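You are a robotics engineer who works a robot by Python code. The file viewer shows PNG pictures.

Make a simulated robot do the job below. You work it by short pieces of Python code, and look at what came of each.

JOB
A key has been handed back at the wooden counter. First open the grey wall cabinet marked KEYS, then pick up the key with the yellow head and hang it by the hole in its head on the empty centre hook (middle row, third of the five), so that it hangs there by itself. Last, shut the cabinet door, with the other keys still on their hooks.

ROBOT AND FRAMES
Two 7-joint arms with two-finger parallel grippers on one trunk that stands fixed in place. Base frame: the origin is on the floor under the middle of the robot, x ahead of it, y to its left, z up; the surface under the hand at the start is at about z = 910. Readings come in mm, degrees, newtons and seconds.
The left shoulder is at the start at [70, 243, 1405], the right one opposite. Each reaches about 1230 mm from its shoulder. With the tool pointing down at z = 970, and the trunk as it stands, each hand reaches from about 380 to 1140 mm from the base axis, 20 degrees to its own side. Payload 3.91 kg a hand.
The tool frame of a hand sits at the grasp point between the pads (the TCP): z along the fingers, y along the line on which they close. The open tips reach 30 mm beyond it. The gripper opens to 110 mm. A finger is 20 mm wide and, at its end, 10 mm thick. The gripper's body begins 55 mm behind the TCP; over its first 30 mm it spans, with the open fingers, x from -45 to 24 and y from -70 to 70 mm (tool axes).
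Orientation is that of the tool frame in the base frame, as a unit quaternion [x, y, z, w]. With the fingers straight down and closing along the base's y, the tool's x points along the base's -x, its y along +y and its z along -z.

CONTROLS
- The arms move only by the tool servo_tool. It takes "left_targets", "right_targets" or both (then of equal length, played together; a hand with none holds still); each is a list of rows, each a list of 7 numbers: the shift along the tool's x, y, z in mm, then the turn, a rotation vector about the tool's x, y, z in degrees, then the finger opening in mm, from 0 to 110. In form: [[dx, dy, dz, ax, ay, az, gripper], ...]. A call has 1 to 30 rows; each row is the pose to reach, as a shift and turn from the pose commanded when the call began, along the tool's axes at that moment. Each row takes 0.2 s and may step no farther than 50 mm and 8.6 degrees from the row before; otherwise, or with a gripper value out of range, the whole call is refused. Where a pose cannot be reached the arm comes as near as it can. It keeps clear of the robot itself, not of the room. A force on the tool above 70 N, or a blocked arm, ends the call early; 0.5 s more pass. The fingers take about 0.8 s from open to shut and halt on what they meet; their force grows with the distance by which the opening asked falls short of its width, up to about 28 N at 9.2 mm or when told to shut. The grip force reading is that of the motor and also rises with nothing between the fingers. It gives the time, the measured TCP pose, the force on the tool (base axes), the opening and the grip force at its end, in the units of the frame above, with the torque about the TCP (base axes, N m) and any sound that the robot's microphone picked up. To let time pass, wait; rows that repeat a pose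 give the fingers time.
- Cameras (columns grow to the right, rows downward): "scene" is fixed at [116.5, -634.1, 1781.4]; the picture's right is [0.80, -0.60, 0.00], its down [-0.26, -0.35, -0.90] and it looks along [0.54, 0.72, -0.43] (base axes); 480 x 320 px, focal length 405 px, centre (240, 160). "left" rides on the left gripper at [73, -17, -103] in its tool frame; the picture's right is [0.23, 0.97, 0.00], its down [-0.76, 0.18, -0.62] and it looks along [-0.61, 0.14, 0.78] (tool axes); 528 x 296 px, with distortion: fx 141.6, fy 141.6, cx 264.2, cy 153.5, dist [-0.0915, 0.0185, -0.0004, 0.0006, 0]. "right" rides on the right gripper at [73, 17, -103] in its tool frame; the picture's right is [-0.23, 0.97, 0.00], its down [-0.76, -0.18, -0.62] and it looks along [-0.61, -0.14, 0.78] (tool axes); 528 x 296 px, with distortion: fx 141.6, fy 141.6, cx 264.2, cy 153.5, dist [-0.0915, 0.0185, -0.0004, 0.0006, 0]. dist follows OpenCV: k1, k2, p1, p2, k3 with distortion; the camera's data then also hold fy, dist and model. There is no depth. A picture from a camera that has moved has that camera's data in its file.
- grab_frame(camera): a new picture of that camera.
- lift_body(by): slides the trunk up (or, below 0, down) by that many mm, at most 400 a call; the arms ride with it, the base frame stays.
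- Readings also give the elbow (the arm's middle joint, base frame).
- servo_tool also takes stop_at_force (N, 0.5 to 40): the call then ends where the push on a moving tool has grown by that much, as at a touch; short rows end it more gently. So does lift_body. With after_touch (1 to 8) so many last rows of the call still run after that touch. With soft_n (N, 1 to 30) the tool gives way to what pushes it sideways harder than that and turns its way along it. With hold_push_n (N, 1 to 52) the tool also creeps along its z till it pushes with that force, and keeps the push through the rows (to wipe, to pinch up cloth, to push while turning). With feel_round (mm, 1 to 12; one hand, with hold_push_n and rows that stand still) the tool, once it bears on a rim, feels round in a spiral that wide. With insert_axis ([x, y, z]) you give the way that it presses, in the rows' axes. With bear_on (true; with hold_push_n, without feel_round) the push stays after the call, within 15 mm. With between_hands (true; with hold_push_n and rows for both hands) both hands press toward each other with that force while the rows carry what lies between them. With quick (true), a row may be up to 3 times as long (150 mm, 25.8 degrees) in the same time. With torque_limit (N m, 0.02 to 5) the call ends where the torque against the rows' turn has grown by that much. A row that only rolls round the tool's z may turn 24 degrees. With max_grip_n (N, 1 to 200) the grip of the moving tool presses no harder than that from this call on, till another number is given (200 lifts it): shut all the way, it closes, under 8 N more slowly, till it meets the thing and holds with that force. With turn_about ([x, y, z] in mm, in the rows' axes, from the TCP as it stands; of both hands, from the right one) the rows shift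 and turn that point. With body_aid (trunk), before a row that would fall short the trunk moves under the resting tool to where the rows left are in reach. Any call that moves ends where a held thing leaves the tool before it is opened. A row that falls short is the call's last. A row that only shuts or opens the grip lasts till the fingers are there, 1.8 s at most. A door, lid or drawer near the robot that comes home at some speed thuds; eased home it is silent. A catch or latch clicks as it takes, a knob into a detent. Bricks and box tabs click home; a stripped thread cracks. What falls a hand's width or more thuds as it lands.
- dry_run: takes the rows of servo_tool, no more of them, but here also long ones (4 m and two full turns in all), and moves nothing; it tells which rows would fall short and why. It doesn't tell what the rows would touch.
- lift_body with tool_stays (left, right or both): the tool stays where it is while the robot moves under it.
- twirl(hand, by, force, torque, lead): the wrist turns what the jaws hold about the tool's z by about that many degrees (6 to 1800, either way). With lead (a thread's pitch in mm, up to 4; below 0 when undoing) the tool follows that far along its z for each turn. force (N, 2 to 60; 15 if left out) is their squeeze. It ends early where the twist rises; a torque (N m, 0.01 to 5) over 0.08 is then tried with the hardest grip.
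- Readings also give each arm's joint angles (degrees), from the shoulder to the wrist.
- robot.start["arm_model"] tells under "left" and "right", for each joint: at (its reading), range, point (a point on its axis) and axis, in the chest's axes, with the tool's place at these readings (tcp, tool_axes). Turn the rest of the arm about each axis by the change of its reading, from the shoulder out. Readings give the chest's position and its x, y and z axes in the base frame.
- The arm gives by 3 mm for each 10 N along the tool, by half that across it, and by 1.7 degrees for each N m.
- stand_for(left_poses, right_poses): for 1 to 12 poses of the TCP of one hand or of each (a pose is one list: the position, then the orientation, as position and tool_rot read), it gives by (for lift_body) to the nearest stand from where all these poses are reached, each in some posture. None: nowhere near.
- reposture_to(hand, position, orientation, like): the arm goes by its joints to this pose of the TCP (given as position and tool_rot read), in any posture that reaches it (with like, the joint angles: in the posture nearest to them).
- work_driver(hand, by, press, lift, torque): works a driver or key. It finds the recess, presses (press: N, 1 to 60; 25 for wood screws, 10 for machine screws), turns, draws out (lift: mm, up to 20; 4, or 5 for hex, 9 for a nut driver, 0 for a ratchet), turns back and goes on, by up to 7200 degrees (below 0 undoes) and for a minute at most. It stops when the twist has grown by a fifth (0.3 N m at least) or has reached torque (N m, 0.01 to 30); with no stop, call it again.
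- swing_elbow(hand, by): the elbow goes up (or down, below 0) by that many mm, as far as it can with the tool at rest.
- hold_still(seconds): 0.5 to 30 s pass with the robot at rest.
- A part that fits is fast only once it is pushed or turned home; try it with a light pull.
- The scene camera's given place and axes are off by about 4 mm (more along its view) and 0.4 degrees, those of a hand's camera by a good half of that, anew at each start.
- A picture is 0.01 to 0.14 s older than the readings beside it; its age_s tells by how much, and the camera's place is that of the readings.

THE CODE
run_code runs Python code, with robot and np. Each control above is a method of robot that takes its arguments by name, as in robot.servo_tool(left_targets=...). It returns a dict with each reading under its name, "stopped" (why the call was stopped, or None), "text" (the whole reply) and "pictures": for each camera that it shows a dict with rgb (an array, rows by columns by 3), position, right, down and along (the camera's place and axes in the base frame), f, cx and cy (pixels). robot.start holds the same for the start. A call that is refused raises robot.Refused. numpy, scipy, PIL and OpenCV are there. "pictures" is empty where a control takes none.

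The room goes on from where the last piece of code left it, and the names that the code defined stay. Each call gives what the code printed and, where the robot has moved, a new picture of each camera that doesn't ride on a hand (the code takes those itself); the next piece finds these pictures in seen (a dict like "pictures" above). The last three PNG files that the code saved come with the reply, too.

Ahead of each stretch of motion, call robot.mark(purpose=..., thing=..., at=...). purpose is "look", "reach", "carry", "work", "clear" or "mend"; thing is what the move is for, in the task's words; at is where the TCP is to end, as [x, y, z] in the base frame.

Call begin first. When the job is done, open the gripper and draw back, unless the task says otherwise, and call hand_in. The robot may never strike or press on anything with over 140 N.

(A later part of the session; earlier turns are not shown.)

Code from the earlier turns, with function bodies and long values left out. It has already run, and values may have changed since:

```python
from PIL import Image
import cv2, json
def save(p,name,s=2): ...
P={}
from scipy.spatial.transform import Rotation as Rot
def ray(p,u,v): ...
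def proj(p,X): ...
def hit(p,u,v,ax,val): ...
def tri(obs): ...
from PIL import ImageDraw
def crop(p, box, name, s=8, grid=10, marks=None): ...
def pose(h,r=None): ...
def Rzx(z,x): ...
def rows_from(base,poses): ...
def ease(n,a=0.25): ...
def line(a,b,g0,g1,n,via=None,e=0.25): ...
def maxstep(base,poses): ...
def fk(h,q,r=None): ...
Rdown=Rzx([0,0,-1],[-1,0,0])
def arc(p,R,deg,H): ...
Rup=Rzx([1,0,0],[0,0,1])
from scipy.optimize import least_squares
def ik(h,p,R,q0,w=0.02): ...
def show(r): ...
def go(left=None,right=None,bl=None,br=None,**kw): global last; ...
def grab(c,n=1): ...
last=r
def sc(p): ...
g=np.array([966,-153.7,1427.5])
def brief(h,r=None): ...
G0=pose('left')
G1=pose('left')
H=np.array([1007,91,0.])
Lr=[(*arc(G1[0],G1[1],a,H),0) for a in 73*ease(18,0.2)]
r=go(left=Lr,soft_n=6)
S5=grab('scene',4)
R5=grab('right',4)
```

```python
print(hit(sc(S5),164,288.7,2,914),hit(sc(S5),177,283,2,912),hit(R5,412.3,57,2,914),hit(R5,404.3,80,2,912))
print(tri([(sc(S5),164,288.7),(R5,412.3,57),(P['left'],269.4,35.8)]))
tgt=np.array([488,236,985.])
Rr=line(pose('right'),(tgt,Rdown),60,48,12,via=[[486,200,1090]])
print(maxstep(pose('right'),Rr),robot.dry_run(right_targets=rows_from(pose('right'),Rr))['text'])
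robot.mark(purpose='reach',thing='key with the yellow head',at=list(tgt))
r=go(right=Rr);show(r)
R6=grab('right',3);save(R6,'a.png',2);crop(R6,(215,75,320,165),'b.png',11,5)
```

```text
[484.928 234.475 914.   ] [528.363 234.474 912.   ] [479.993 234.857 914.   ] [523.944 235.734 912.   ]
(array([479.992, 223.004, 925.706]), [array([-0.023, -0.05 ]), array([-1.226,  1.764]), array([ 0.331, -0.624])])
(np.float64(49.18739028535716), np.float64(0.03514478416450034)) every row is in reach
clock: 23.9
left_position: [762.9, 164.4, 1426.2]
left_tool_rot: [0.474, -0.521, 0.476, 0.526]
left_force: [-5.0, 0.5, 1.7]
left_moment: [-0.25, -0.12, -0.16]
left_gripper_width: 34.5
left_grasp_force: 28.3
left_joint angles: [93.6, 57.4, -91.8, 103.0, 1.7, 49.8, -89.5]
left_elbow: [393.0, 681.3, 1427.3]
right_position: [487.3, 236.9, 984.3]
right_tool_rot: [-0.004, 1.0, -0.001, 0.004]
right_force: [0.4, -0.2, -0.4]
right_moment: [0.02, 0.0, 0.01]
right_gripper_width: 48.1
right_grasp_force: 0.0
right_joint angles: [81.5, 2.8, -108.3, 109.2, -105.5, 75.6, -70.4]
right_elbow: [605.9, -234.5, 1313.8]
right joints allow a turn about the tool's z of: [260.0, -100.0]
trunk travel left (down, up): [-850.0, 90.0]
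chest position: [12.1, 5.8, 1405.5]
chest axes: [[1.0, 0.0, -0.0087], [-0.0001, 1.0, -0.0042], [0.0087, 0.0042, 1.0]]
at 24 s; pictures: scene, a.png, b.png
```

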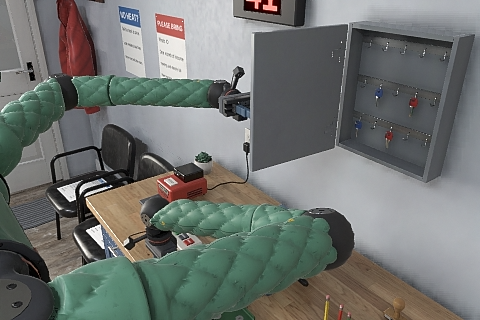

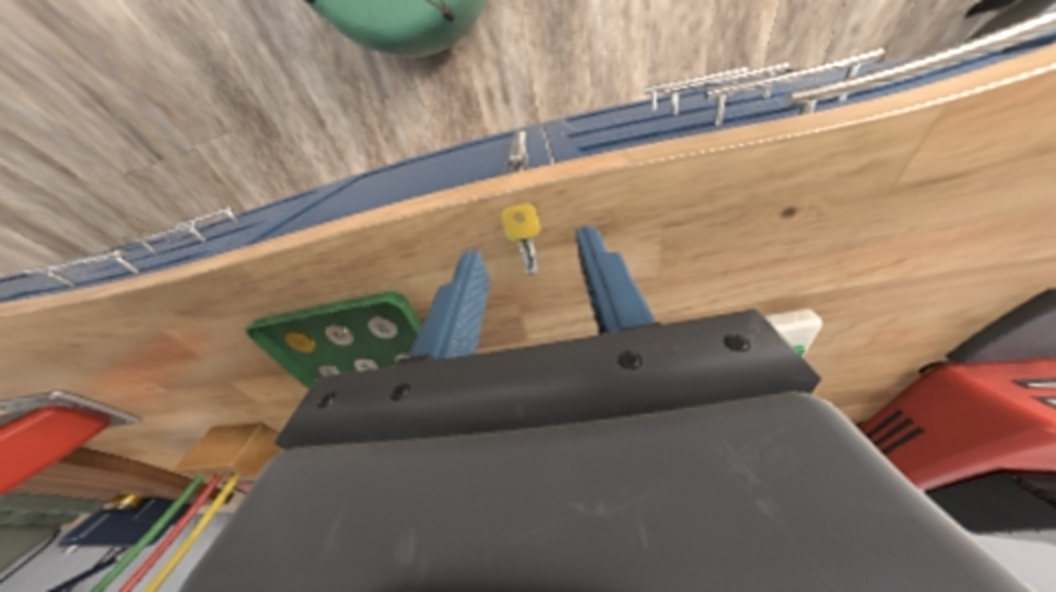

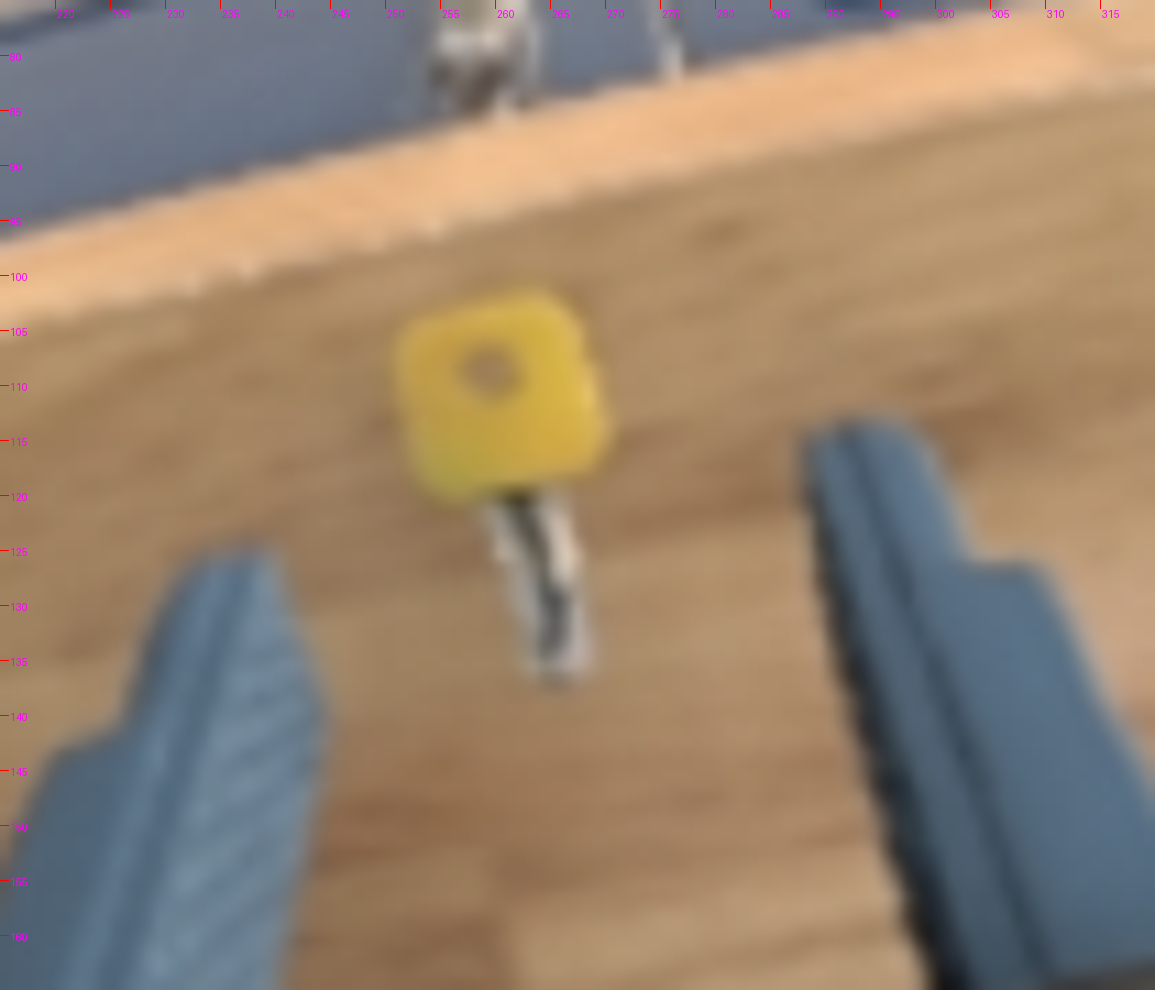

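```python
def rect(p,o,eu,ev,ur,vr,name,s=12,grid=5,marks=None,gain=None):
    o,eu,ev=map(lambda a:np.array(a,float),(o,eu,ev))
    us=ur[0]+(np.arange(int((ur[1]-ur[0])*s))+.5)/s;vs=vr[0]+(np.arange(int((vr[1]-vr[0])*s))+.5)/s
    U,V=np.meshgrid(us,vs);X=o+U[...,None]*eu+V[...,None]*ev
    uv=proj(p,X.reshape(-1,3)).reshape(*U.shape,2).astype(np.float32)-0.5
    a=cv2.remap(p['rgb'],uv[...,0],uv[...,1],cv2.INTER_CUBIC)
    if gain:
        lo,hi=np.percentile(a,[0.5,99.5]);a=np.clip((a-lo)/(hi-lo)*255,0,255).astype(np.uint8)
    im=Image.fromarray(a);d=ImageDraw.Draw(im)
    for x in range((int(ur[0])//grid+1)*grid,int(ur[1]),grid):
        d.line([((x-ur[0])*s,0),((x-ur[0])*s,8)],fill=(255,0,0));d.text(((x-ur[0])*s+2,8),str(x),fill=(255,0,255))
    for y in range((int(vr[0])//grid+1)*grid,int(vr[1]),grid):
        d.line([(0,(y-vr[0])*s),(8,(y-vr[0])*s)],fill=(255,0,0));d.text((10,(y-vr[0])*s-4),str(y),fill=(255,0,255))
    for m in marks or []:
        x=(m[0]-ur[0])*s;y=(m[1]-vr[0])*s;d.line([(x-5,y),(x+5,y)],fill=(255,0,0));d.line([(x,y-5),(x,y+5)],fill=(255,0,0))
    if name: im.save(name)
    return a,U,V
rect(R6,[0,0,913],[0,1,0],[1,0,0],(200,275),(455,540),'a.png')
p,R=pose('right');w=last['right_gripper_width']/2
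rect(R6,p+R.apply([0,0,30]),R.apply([0,1,0]),R.apply([-1,0,0]),(-45,45),(-25,25),'b.png',marks=[(sy*(w+t),sx*10) for sy in(-1,1) for sx in (-1,1) for t in (0,10)])
print(tri([(R6,259.6,108.5),(R5,412.3,57)]),tri([(R6,265.8,137),(R5,404.3,80)]))
```

```text
(array([478.938, 233.055, 915.69 ]), [array([0.188, 0.506]), array([ 0.022, -0.386])]) (array([521.725, 231.629, 916.048]), [array([0.205, 0.462]), array([-0.071, -0.334])])
at 24 s; pictures: a.png, b.png
```

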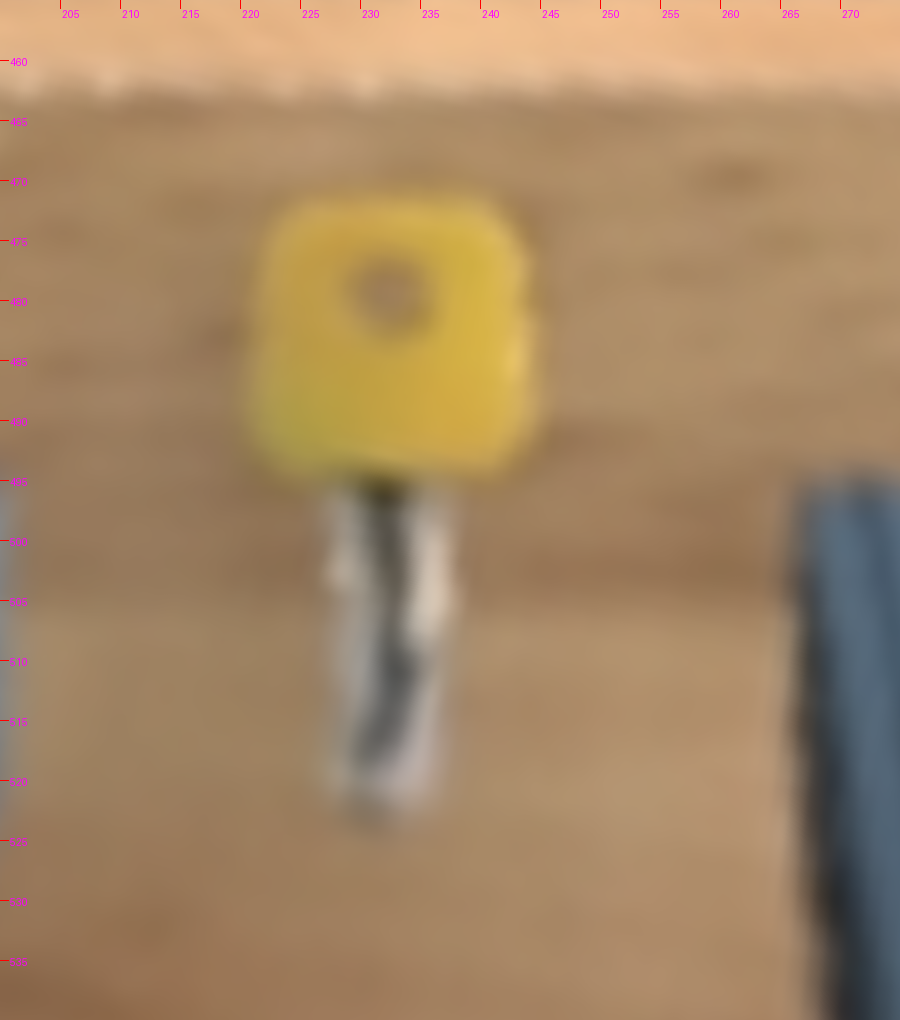

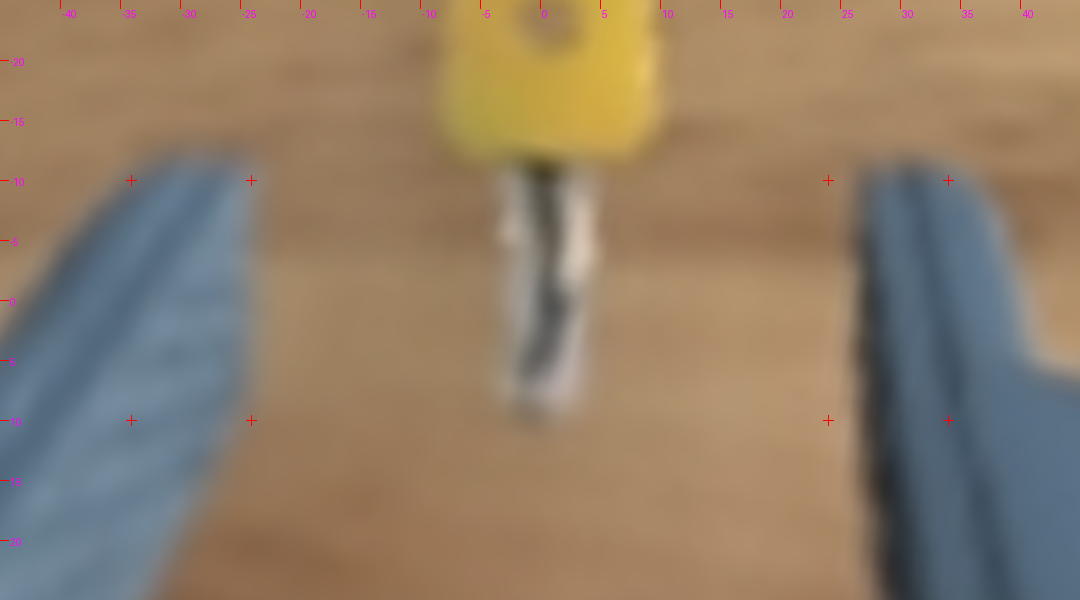

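```python
Rk=Rot.from_euler('z',-0.8,degrees=True)*Rdown
tgt=np.array([486,231.6,949.])
robot.mark(purpose='reach',thing='key with the yellow head',at=[486,231.6,941])
r=go(right=line(pose('right'),(tgt,Rk),48,38,4));brief('right')
R7=grab('right',2)
p,R=pose('right');w=last['right_gripper_width']/2
rect(R7,[0,0,914],[0,1,0],[1,0,0],(195,270),(455,540),'a.png',marks=[(p[1],p[0])])
```

```text
25.3 None {'position': [486.8, 231.7, 949.5], 'tool_rot': [0.01, 1.0, -0.001, -0.003], 'force': [-0.3, -0.2, 0.1], 'moment': [0.02, 0.02, 0.01], 'gripper_width': 36.8, 'grasp_force': 0.1, 'joint angles': [79.2, 3.0, -110.1, 107.7, -107.4, 74.0, -69.7], 'elbow': [600.6, -235.5, 1288.9]} {}
at 25 s; pictures: scene, a.png
```

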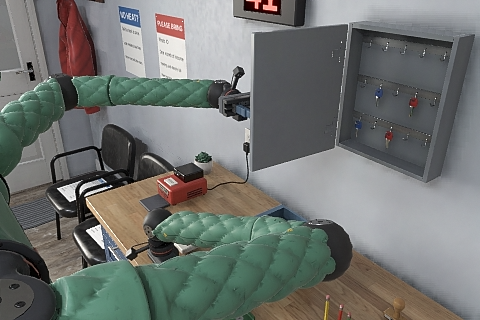

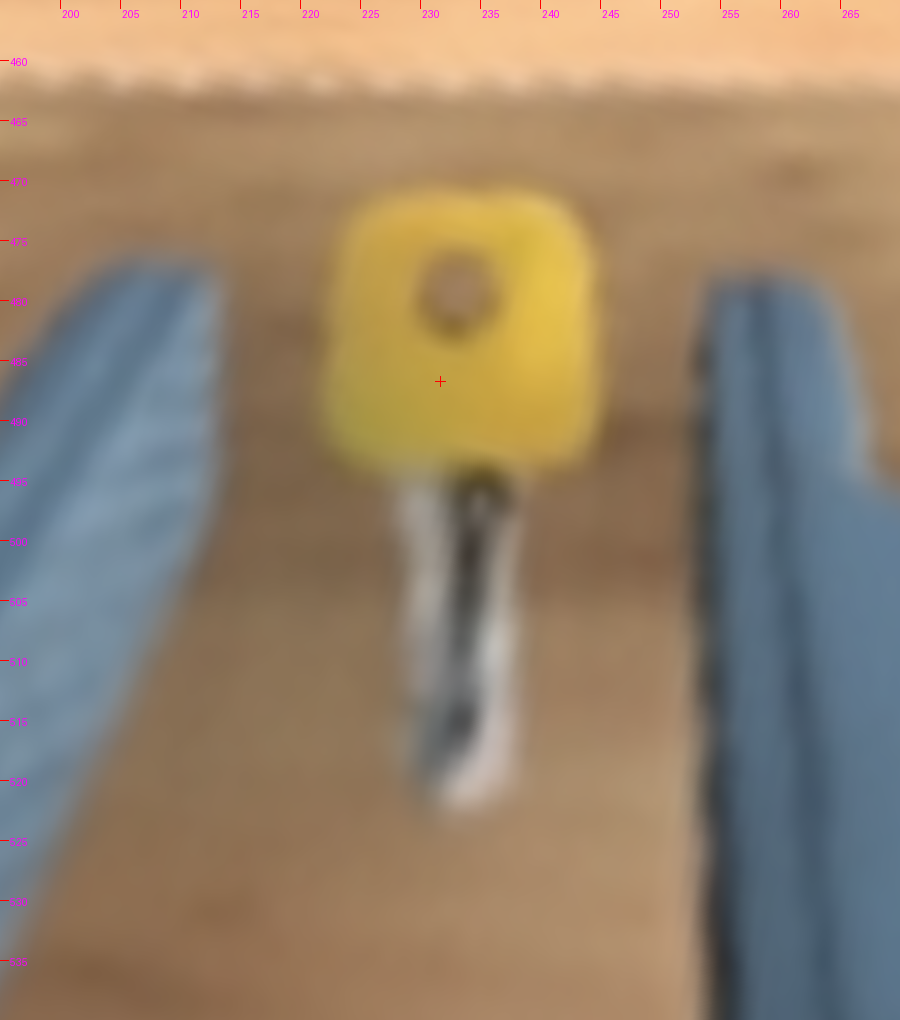

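```python
rows=[[0.5*min(1,z/5),0,z,0,0,0,38] for z in [2.5,4.5,6,7,8,9,10,11,12,13,14]]
r=robot.servo_tool(right_targets=rows,stop_at_force=3);last=r;show(r)
```

```text
clock: 27.6
left_position: [762.7, 163.7, 1426.5]
left_tool_rot: [0.475, -0.52, 0.478, 0.526]
left_force: [-1.2, 0.8, 2.7]
left_moment: [-0.07, -0.07, -0.02]
left_gripper_width: 34.5
left_grasp_force: 27.6
left_joint angles: [93.5, 57.5, -91.7, 103.1, 1.8, 49.7, -89.5]
left_elbow: [394.2, 678.9, 1423.5]
right_position: [487.3, 229.8, 940.2]
right_tool_rot: [0.011, 1.0, 0.0, -0.004]
right_force: [-0.7, -1.5, 2.2]
right_moment: [0.01, -0.01, 0.03]
right_gripper_width: 36.7
right_grasp_force: 0.0
right_joint angles: [78.6, 2.9, -110.6, 107.2, -108.0, 73.6, -69.9]
right_elbow: [598.3, -236.1, 1287.5]
right joints allow a turn about the tool's z of: [270.0, -100.0]
trunk travel left (down, up): [-852.0, 88.0]
chest position: [12.4, 5.7, 1405.5]
chest axes: [[1.0, 0.0, -0.009], [0.0, 1.0, -0.0041], [0.009, 0.0041, 1.0]]
stopped in row 9 (right hand): the force on the tool changed by as much as was asked; the commanded pose now lies on the row's line, as far along as the tool got
at 28 s; pictures: scene
```

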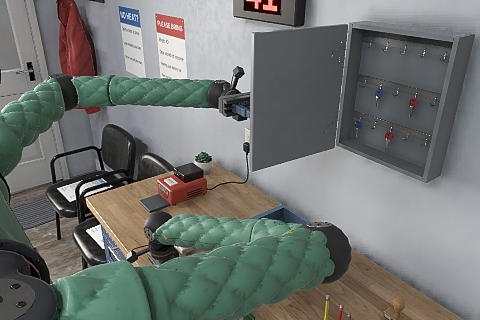

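```python
R8=grab('right',2);P8=pose('right')
r=robot.servo_tool(right_targets=[[0.3,1.2,-1.0,0,0,0,33],[0.3,1.2,-1.0,0,0,0,0]],max_grip_n=16);last=r;brief('right')
R9=grab('right',3);P9=pose('right')
def toolview(p,ps,name,z=27,ur=(-35,35),vr=(-35,45),s=12,**kw):
    q,R=ps;return rect(p,q+R.apply([0,0,z]),R.apply([0,1,0]),R.apply([-1,0,0]),ur,vr,name,s=s,**kw)
toolview(R8,P8,'a.png');toolview(R9,P9,'b.png');
```

```text
28.9 None {'position': [486.9, 232.7, 942.2], 'tool_rot': [0.011, 1.0, 0.001, -0.004], 'force': [-0.2, 0.4, 0.6], 'moment': [-0.01, 0.0, 0.0], 'gripper_width': 22.3, 'grasp_force': 16.0, 'joint angles': [78.7, 2.9, -110.5, 107.3, -107.9, 73.6, -69.8], 'elbow': [598.3, -236.1, 1287.5]} {}
at 29 s; pictures: scene, a.png, b.png
```

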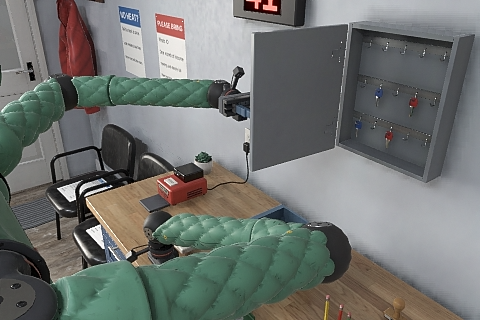

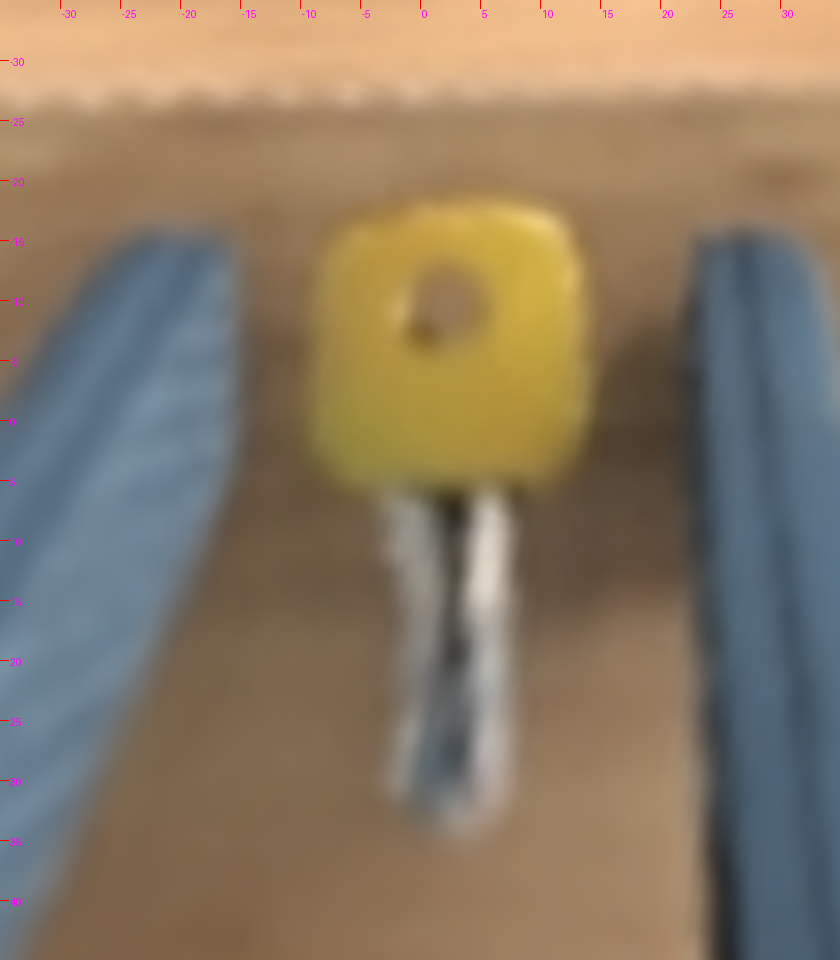

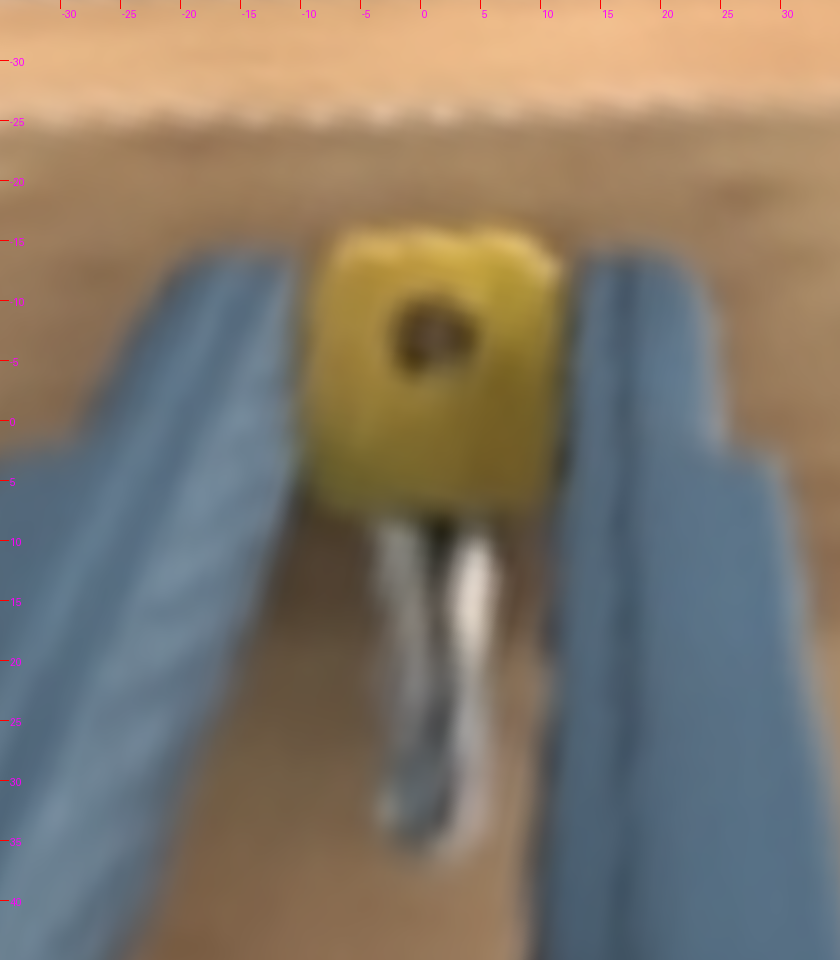

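```python
def caminfo(p,ps):
    q,R=ps;return R.inv().apply(p['position']-q),R.inv().apply(p['right']),R.inv().apply(p['along'])
print(caminfo(R8,P8));print(caminfo(R9,P9));print(caminfo(P['right'],pose('right',robot.start)))
rr=robot.grab_frame(camera='right');print(rr['text'],rr['pictures']['right']['position'],R9['position'],R8['position'],R7['position'])
def side(ps,box,name,s=12):
    ims=[]
    for p in ps:
        crop(p,box,'/tmp/t.jpg.bmp',s,5);ims.append(np.array(Image.open('/tmp/t.jpg.bmp')))
    Image.fromarray(np.hstack(ims)).save(name)
side([R8,R9],(235,105,300,170),'a.png')
```

```text
(array([  74.854,   18.567, -103.206]), array([-0.225,  0.974, -0.   ]), array([-0.609, -0.14 ,  0.781]))
(array([  73.106,   16.313, -103.686]), array([-0.225,  0.974,  0.   ]), array([-0.608, -0.14 ,  0.782]))
(array([  74.1,   17.1, -102.8]), array([-0.23 ,  0.973,  0.   ]), array([-0.605, -0.143,  0.783]))
taken [ 415.   250.4 1046.5] [ 415.   250.4 1046.5] [ 413.7  250.  1044. ] [ 416.   250.7 1052.8]
at 29 s; pictures: a.png
```

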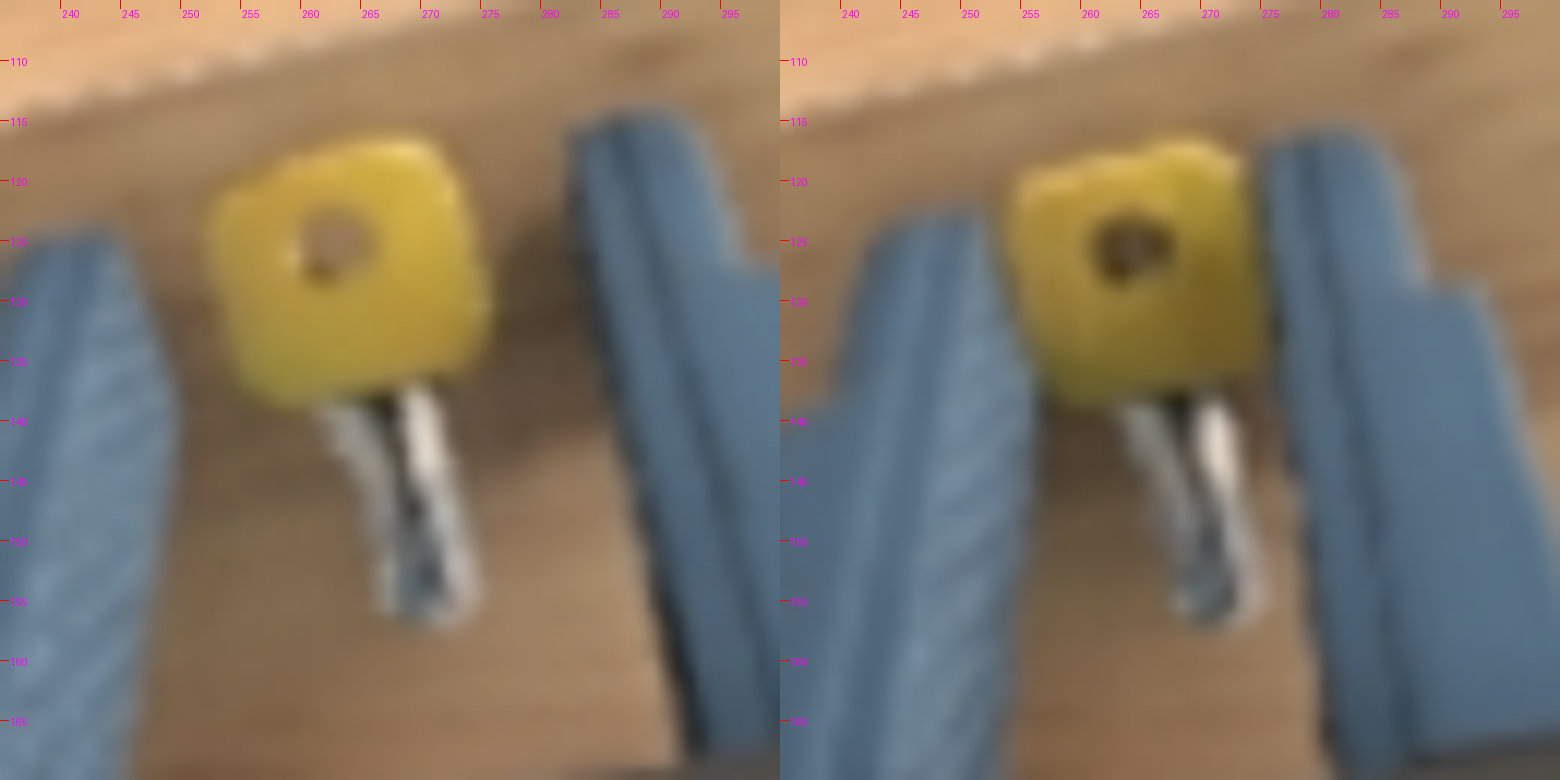

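```python
Sg=sc(grab('scene',8))
# hook top (base) bright spots
obs={(0,0):(371.3,40.5),(0,1):(387.7,43.3),(0,2):(405.5,46.2),(0,3):(425.5,49.3),(0,4):(446.2,52.7),
(1,0):(365.5,80.5),(1,1):(381.3,84.8),(1,2):(398.4,88.6),(1,3):(416.6,93.3),(1,4):(435.6,98.3),
(2,0):(360.5,117.6),(2,1):(375.6,122.3),(2,2):(391.5,127.5),(2,3):(408.5,133.3),(2,4):(426.5,139.3)}
def f(v):
    return np.concatenate([proj(Sg,[v[0],-54-(j-2)*v[2],v[1]-(i-1)*v[3]])[0]-uv for (i,j),uv in obs.items()])
s=least_squares(f,[1068,1489,52,105]);print(s.x,np.abs(s.fun).max());GX,GZ,DY,DZ=s.x
ims=[]
for (i,j) in obs:
    a,U,V=rect(Sg,[GX,-54-(j-2)*DY,GZ-(i-1)*DZ],[1,0,0],[0,0,-1],(-32,10),(-8,30),None,s=7)
    ims.append(a.astype(float))
Image.fromarray(np.clip((np.vstack([np.hstack(ims[k*5:k*5+5]) for k in range(3)])-30)*2,0,255).astype(np.uint8)).save('a.png')
ims=[]
for (i,j) in obs:
    if (i,j) in [(1,1),(1,3),(2,0),(2,2)]:continue
    a,U,V=rect(Sg,[GX,-54-(j-2)*DY,GZ-(i-1)*DZ],[1,0,0],[0,0,-1],(-32,10),(-8,30),None,s=20)
    a=a.astype(float).mean(2);ims.append(np.minimum(np.abs(a-np.median(a[380:,:])),25))
m=np.mean(ims,0);im=Image.fromarray((m/m.max()*255).astype(np.uint8)).convert('RGB');d=ImageDraw.Draw(im)
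for x in range(-30,10,5):
    for y in range(-5,30,5):
        d.ellipse([(x+32)*20-1,(y+8)*20-1,(x+32)*20+1,(y+8)*20+1],fill=(255,0,0))
        if y==-5:d.text(((x+32)*20,20),str(x),fill=(255,255,0))
        if x==-30:d.text((5,(y+8)*20),str(y),fill=(255,255,0))
im.save('b.png')
```

```text
[1067.654 1488.198   51.874  109.011] 0.555445920001489
at 29 s; pictures: a.png, b.png
```

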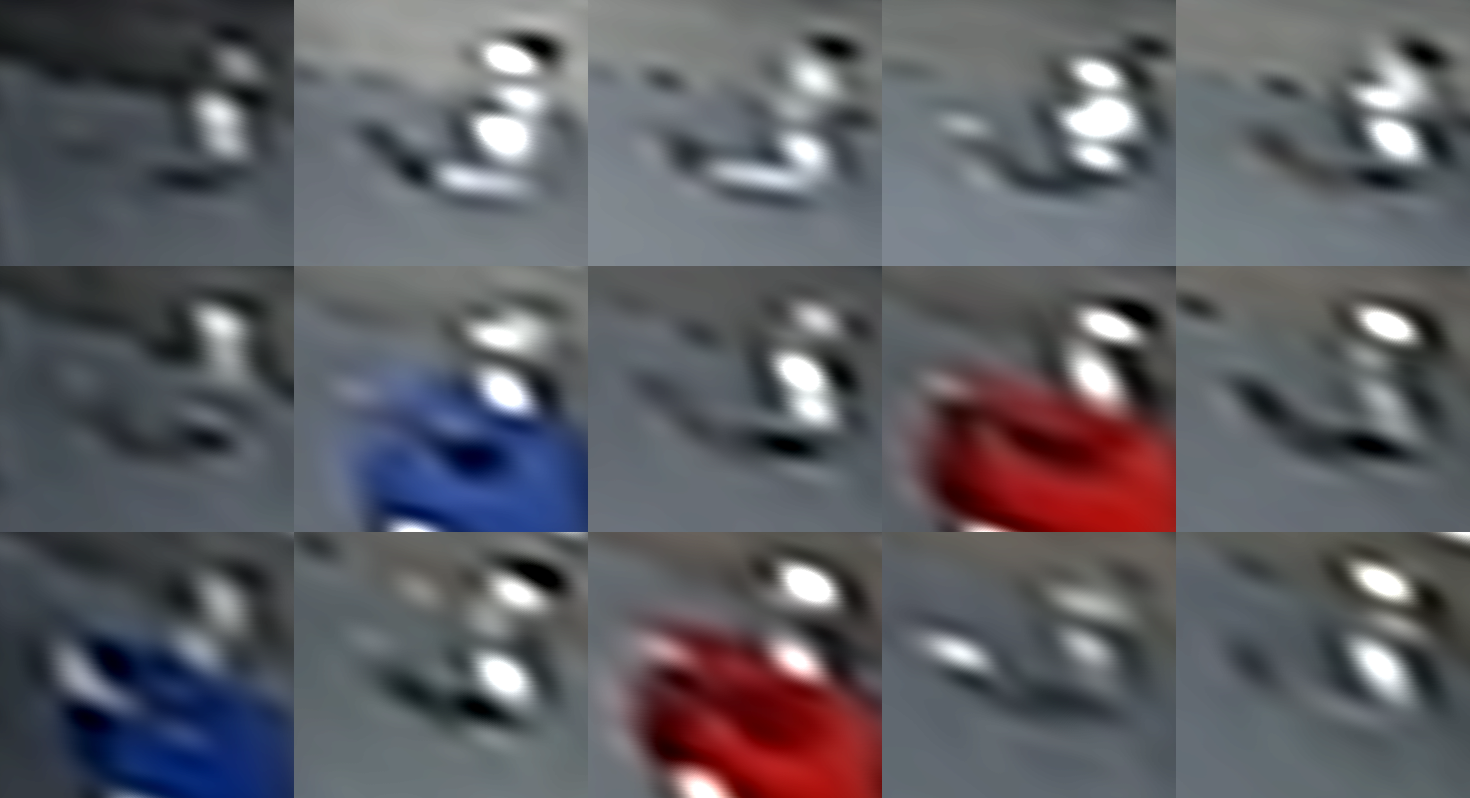

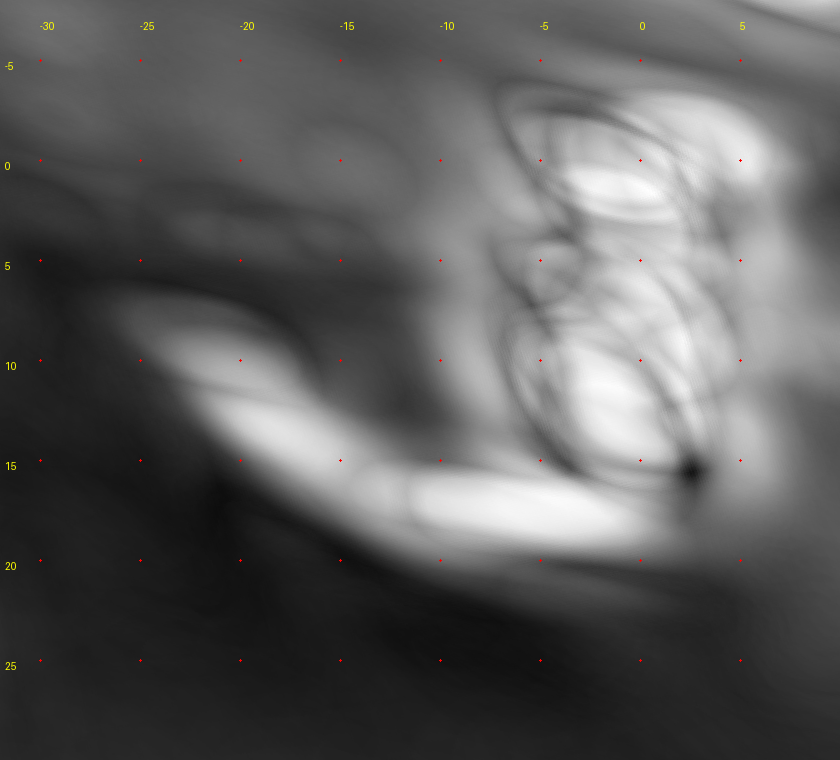

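```python
def Rp(deg): return Rot.from_euler('y',deg,degrees=True)*Rup
HOLE=np.array([4.5,0,28.])
tip=np.array([1046,-54,1479.])
endp=tip+[-85,0,12]-Rp(27).apply(HOLE)
b0=(np.array([487,231.8,941.6]),pose('right')[1])
ctrl=[b0[0],b0[0]+[-5,0,230],np.array([470,-130,1330]),np.array([700,-70,1490]),endp]
def bez(q,s):
    while len(q)>1:q=[q[i]*(1-s)+q[i+1]*s for i in range(len(q)-1)]
    return q[0]
ss=np.linspace(0,1,500);pp=np.array([bez(ctrl,s) for s in ss]);al=np.r_[0,np.cumsum(np.linalg.norm(np.diff(pp,axis=0),axis=1))]
N=30
sp=np.interp(ease(N,0.22)*al[-1],al,ss)
so=np.r_[0,0,0,ease(N-3,0.12)]
dR=(Rdown.inv()*b0[1]).as_rotvec()
carry=[(bez(ctrl,a),Rot.from_euler('y',-63*b,degrees=True)*Rdown*Rot.from_rotvec(dR*(1-b))*Rot.from_euler('z',180*b,degrees=True),0) for a,b in zip(sp,so)]
print(maxstep(b0,carry))
body=np.array([[x,y,z] for x in(-45,24) for y in(-70,70) for z in(-55,-120)]+[[105,20,-115],[0,0,30],[-40,0,30],[0,0,-190]])
door=np.array([[1010+(720-1010)*t,88+(122-88)*t,z] for t in np.linspace(0,1,30) for z in np.linspace(1289,1641,36)])
q=last['right_joint angles']
for p_,R_,_ in carry:
    q,e=ik('right',p_,R_,q);B=p_+R_.apply(body)
    print(p_.round(0),q.round(0),round(e,1),np.linalg.norm(B[:,None]-door[None],axis=2).min().round(0))
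rows=rows_from(b0,carry)
print(robot.dry_run(right_targets=rows)['text'])
ext=carry[1::2]+[(tip-Rp(32).apply(HOLE),Rp(32),0),(tip+[12,0,-8]-Rp(15).apply(HOLE),Rp(15),0)]
print(robot.dry_run(right_targets=rows_from(b0,ext))['text'])
print(np.array(rows)[-5:])
```

```text
(np.float64(37.73394016144131), np.float64(7.901678827453693))
[487. 232. 945.] [  79.    3. -110.  107. -107.   73.  -71.] 0.0 296.0
[487. 232. 952.] [  79.    3. -110.  107. -107.   74.  -71.] 0.0 290.0
[486. 230. 966.] [  80.    4. -109.  108. -106.   74.  -70.] 0.0 280.0
[486. 226. 988.] [  81.    4. -108.  110. -105.   75.  -69.] 0.0 266.0
[ 486.  218. 1016.] [  83.    5. -107.  112. -105.   77.  -64.] 0.0 252.0
[ 486.  205. 1049.] [  85.    7. -105.  116. -105.   79.  -56.] 0.0 244.0
[ 487.  187. 1082.] [  87.    9. -103.  119. -106.   81.  -48.] 0.0 229.0
[ 489.  166. 1113.] [  89.   11. -102.  122. -106.   84.  -39.] 0.0 203.0
[ 492.  144. 1144.] [  91.   14. -100.  126. -106.   86.  -32.] 0.0 184.0
[ 497.  121. 1173.] [  92.   16.  -98.  128. -106.   88.  -25.] 0.0 165.0
[ 504.   97. 1202.] [  94.   19.  -96.  131. -106.   90.  -18.] 0.0 153.0
[ 514.   74. 1230.] [  96.   22.  -95.  133. -106.   91.  -12.] 0.0 154.0
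[ 525.   50. 1257.] [  97.   26.  -93.  134. -106.   92.   -7.] 0.0 162.0
[ 539.   28. 1284.] [  99.   29.  -91.  135. -106.   93.   -2.] 0.0 158.0
[ 556.    7. 1311.] [ 100.   32.  -89.  135. -107.   94.    2.] 0.0 153.0
[ 576.  -11. 1336.] [ 101.   34.  -88.  134. -107.   94.    6.] 0.0 154.0
[ 599.  -28. 1361.] [ 102.   37.  -86.  133. -109.   94.   10.] 0.0 159.0
[ 626.  -41. 1385.] [ 102.   38.  -85.  131. -110.   94.   13.] 0.0 143.0
[ 655.  -51. 1407.] [ 102.   39.  -84.  128. -112.   94.   17.] 0.0 124.0
[ 686.  -58. 1427.] [ 102.   40.  -83.  125. -114.   93.   21.] 0.0 113.0
[ 719.  -63. 1444.] [ 102.   39.  -82.  122. -117.   92.   25.] 0.0 112.0
[ 753.  -64. 1460.] [ 101.   39.  -81.  118. -120.   90.   29.] 0.0 119.0
[ 789.  -64. 1473.] [ 101.   38.  -81.  114. -123.   89.   34.] 0.0 116.0
[ 825.  -62. 1483.] [ 100.   36.  -80.  110. -126.   87.   38.] 0.0 106.0
[ 859.  -60. 1491.] [  99.   35.  -79.  106. -129.   85.   44.] 0.0 98.0
[ 888.  -58. 1496.] [  97.   34.  -78.  103. -133.   83.   49.] 0.0 91.0
[ 910.  -56. 1498.] [  96.   33.  -77.  101. -137.   81.   56.] 0.0 87.0
[ 923.  -55. 1499.] [  94.   32.  -76.   99. -140.   80.   61.] 0.0 85.0
[ 931.  -54. 1500.] [  93.   31.  -75.   99. -142.   79.   65.] 0.0 85.0
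[ 934.  -54. 1500.] [  93.   31.  -75.   98. -142.   79.   66.] 0.0 85.0
every row is in reach
every row is in reach
[[-402.94  -279.416 -557.867  -77.373  -11.917  142.419    0.   ]
 [-424.519 -277.168 -560.454  -84.007   -7.401  146.666    0.   ]
 [-438.179 -275.811 -561.612  -89.855   -2.812  149.988    0.   ]
 [-445.28  -275.14  -562.065  -93.108    0.007  151.662    0.   ]
 [-448.694 -274.827 -562.246  -94.065    0.876  152.131    0.   ]]
at 29 s; pictures: scene
```

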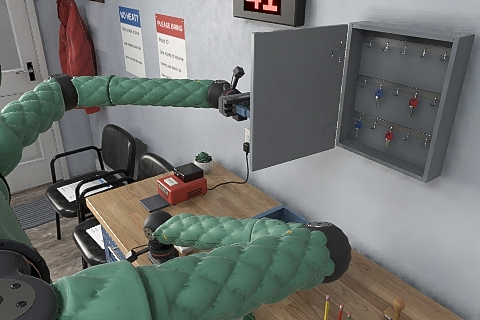

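```python
robot.mark(purpose='carry',thing='key with the yellow head',at=list(endp))
r=robot.servo_tool(right_targets=[[0,0,-z,0,0,0,0] for z in (4,13,25)]);last=r;brief('right')
R10=grab('right',3)
side([R9,R10],(235,105,300,170),'a.png')
```

```text
30.1 None {'position': [486.0, 232.0, 966.8], 'tool_rot': [0.011, 1.0, 0.0, -0.004], 'force': [-0.6, -1.0, 0.0], 'moment': [0.02, 0.03, 0.01], 'gripper_width': 22.2, 'grasp_force': 16.2, 'joint angles': [80.1, 3.1, -109.1, 108.7, -106.3, 74.8, -69.5], 'elbow': [600.0, -235.4, 1302.2]} {}
at 30 s; pictures: scene, a.png
```

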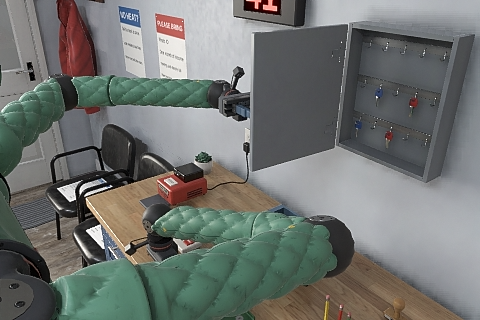

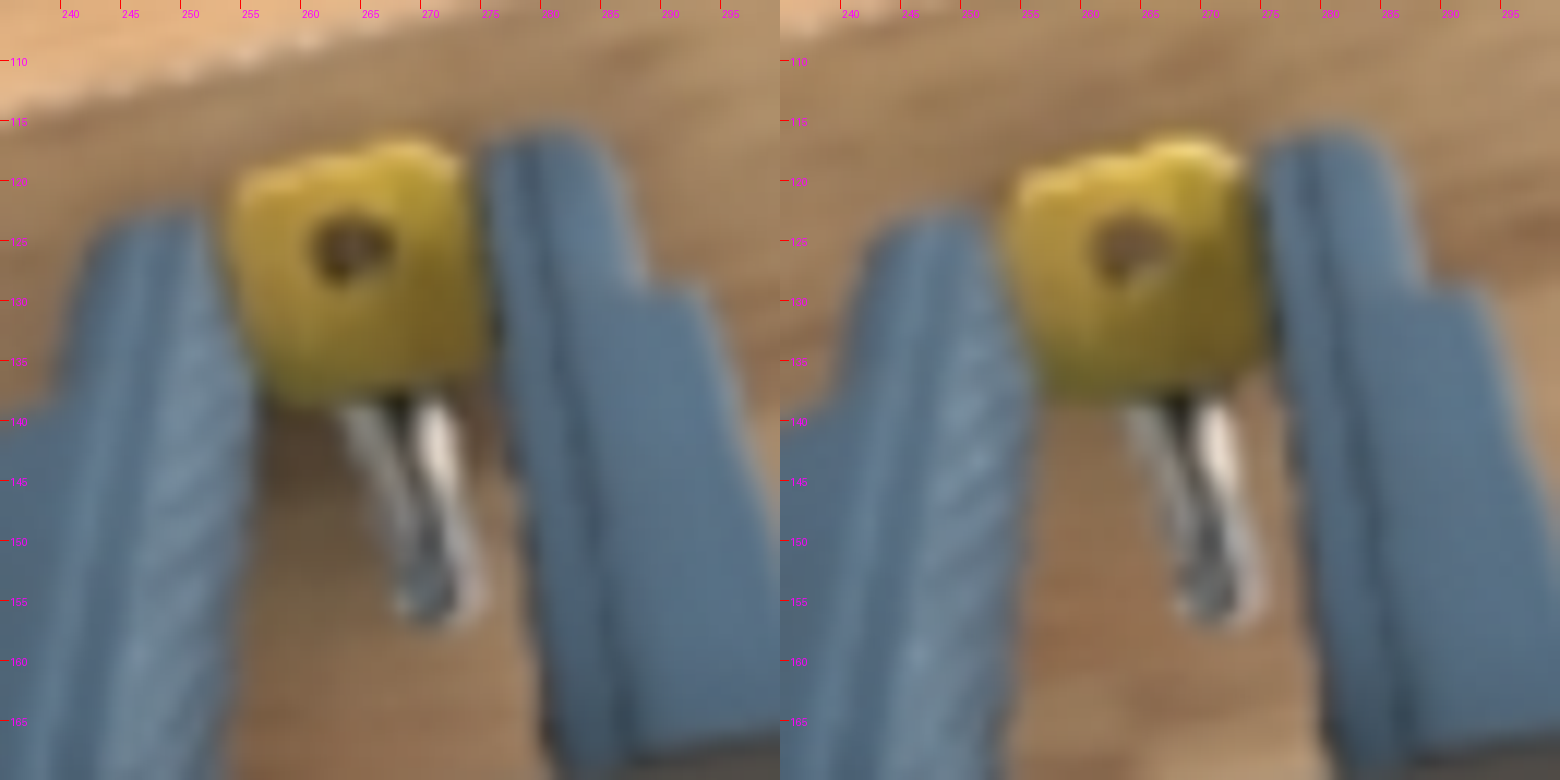

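```python
b0=(np.array([486.6,231.8,966.6]),pose('right')[1])
ctrl=[b0[0],b0[0]+[-5,0,200],np.array([470,-130,1330]),np.array([700,-70,1490]),endp]
pp=np.array([bez(ctrl,s) for s in ss]);al=np.r_[0,np.cumsum(np.linalg.norm(np.diff(pp,axis=0),axis=1))]
sp=np.interp(ease(N,0.2)*al[-1],al,ss);so=np.r_[0,ease(N-1,0.15)]
carry=[(bez(ctrl,a),Rot.from_euler('y',-63*b,degrees=True)*Rdown*Rot.from_rotvec(dR*(1-b))*Rot.from_euler('z',180*b,degrees=True),0) for a,b in zip(sp,so)]
print(maxstep(b0,carry))
t=robot.dry_run(right_targets=rows_from(b0,carry))['text'];print(t)
if t.startswith('every'):
    r=go(right=carry,br=b0);show(r)
    R11=grab('right',4);S11=grab('scene',4);P11=pose('right');save(R11,'a.png',3);crop(S11,(300,20,480,190),'b.png',6)
```

```text
(np.float64(35.989817625139615), np.float64(7.594024559170592))
every row is in reach
clock: 36.7
left_position: [762.7, 163.7, 1426.4]
left_tool_rot: [0.475, -0.519, 0.478, 0.526]
left_force: [-2.3, 0.5, 3.8]
left_moment: [0.04, 0.0, -0.02]
left_gripper_width: 34.5
left_grasp_force: 27.6
left_joint angles: [93.2, 57.8, -91.5, 103.3, 2.0, 49.8, -89.7]
left_elbow: [390.8, 678.9, 1424.7]
right_position: [933.3, -51.9, 1499.2]
right_tool_rot: [0.853, 0.002, 0.522, -0.001]
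right_force: [-0.1, 0.2, -0.5]
right_moment: [-0.01, 0.0, 0.01]
right_gripper_width: 22.2
right_grasp_force: 16.3
right_joint angles: [93.3, 31.0, -74.0, 99.7, -142.4, 80.3, 65.6]
right_elbow: [550.9, -488.7, 1446.4]
right joints allow a turn about the tool's z of: [130.0, -280.0]
trunk travel left (down, up): [-852.0, 88.0]
chest position: [13.3, 3.3, 1406.2]
chest axes: [[1.0, 0.0, -0.0099], [0.0, 1.0, -0.002], [0.0099, 0.002, 0.9999]]
at 37 s; pictures: scene, a.png, b.png
```

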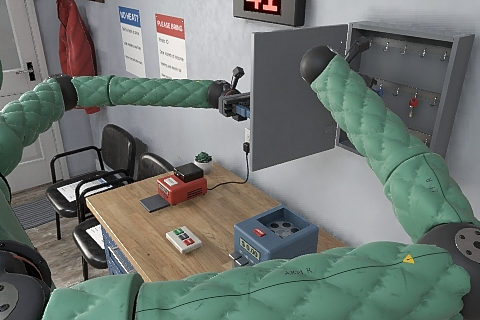

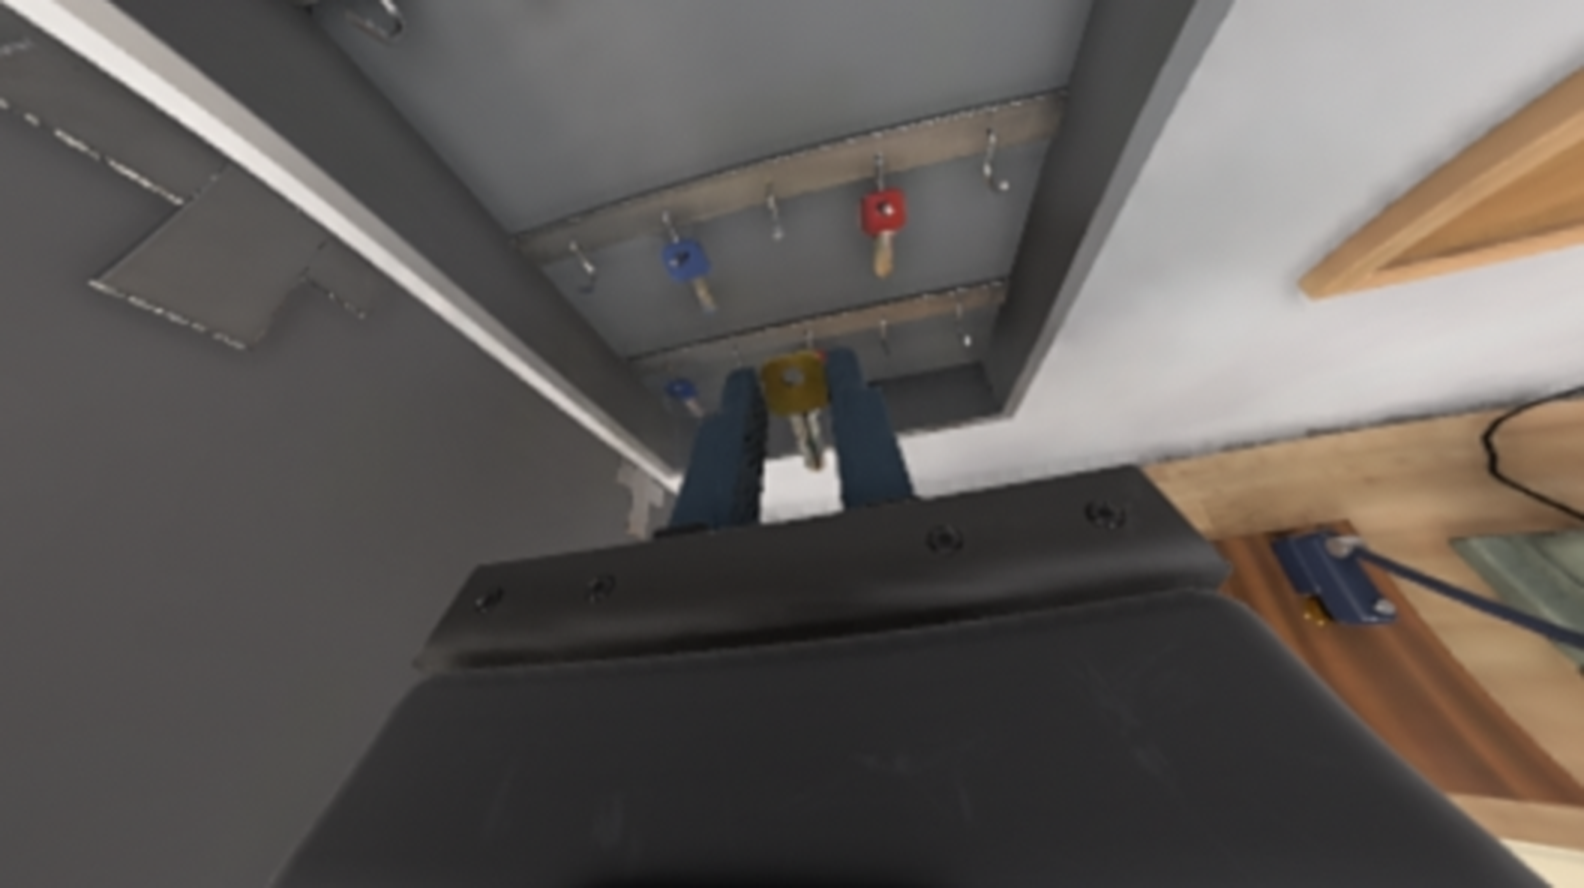

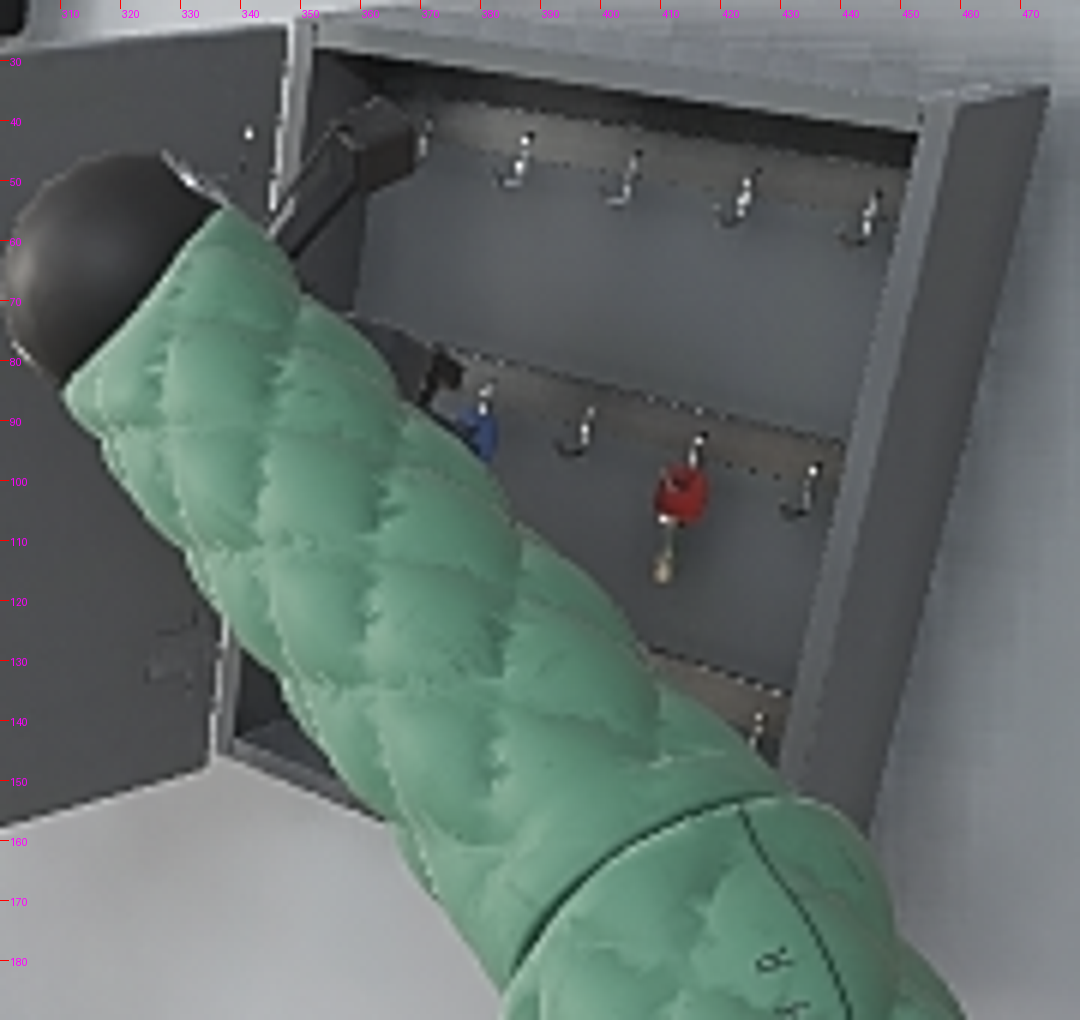

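```python
def enh(p,lo=30,hi=190):
    q=dict(p);q['rgb']=np.clip((p['rgb'].astype(float)-lo)/(hi-lo)*255,0,255).astype(np.uint8);return q
shape=np.array([[0,0,0],[0,0,-14],[-8,0,-17.5],[-15,0,-15.5],[-22,0,-9]])
mk=np.vstack([proj(R11,np.array([GX,-54-(j-2)*DY,GZ])+shape) for j in range(5)])
crop(enh(R11),(180,52,270,108),'a.png',17,5,mk)
crop(enh(R11),(250,36,345,96),'b.png',16,5,mk)
crop(enh(R11),(100,0,150,30),'c.png',16,5,proj(R11,np.array([GX,-54+2*DY,GZ+DZ])+shape))
```

```text
at 37 s; pictures: a.png, b.png, c.png
```

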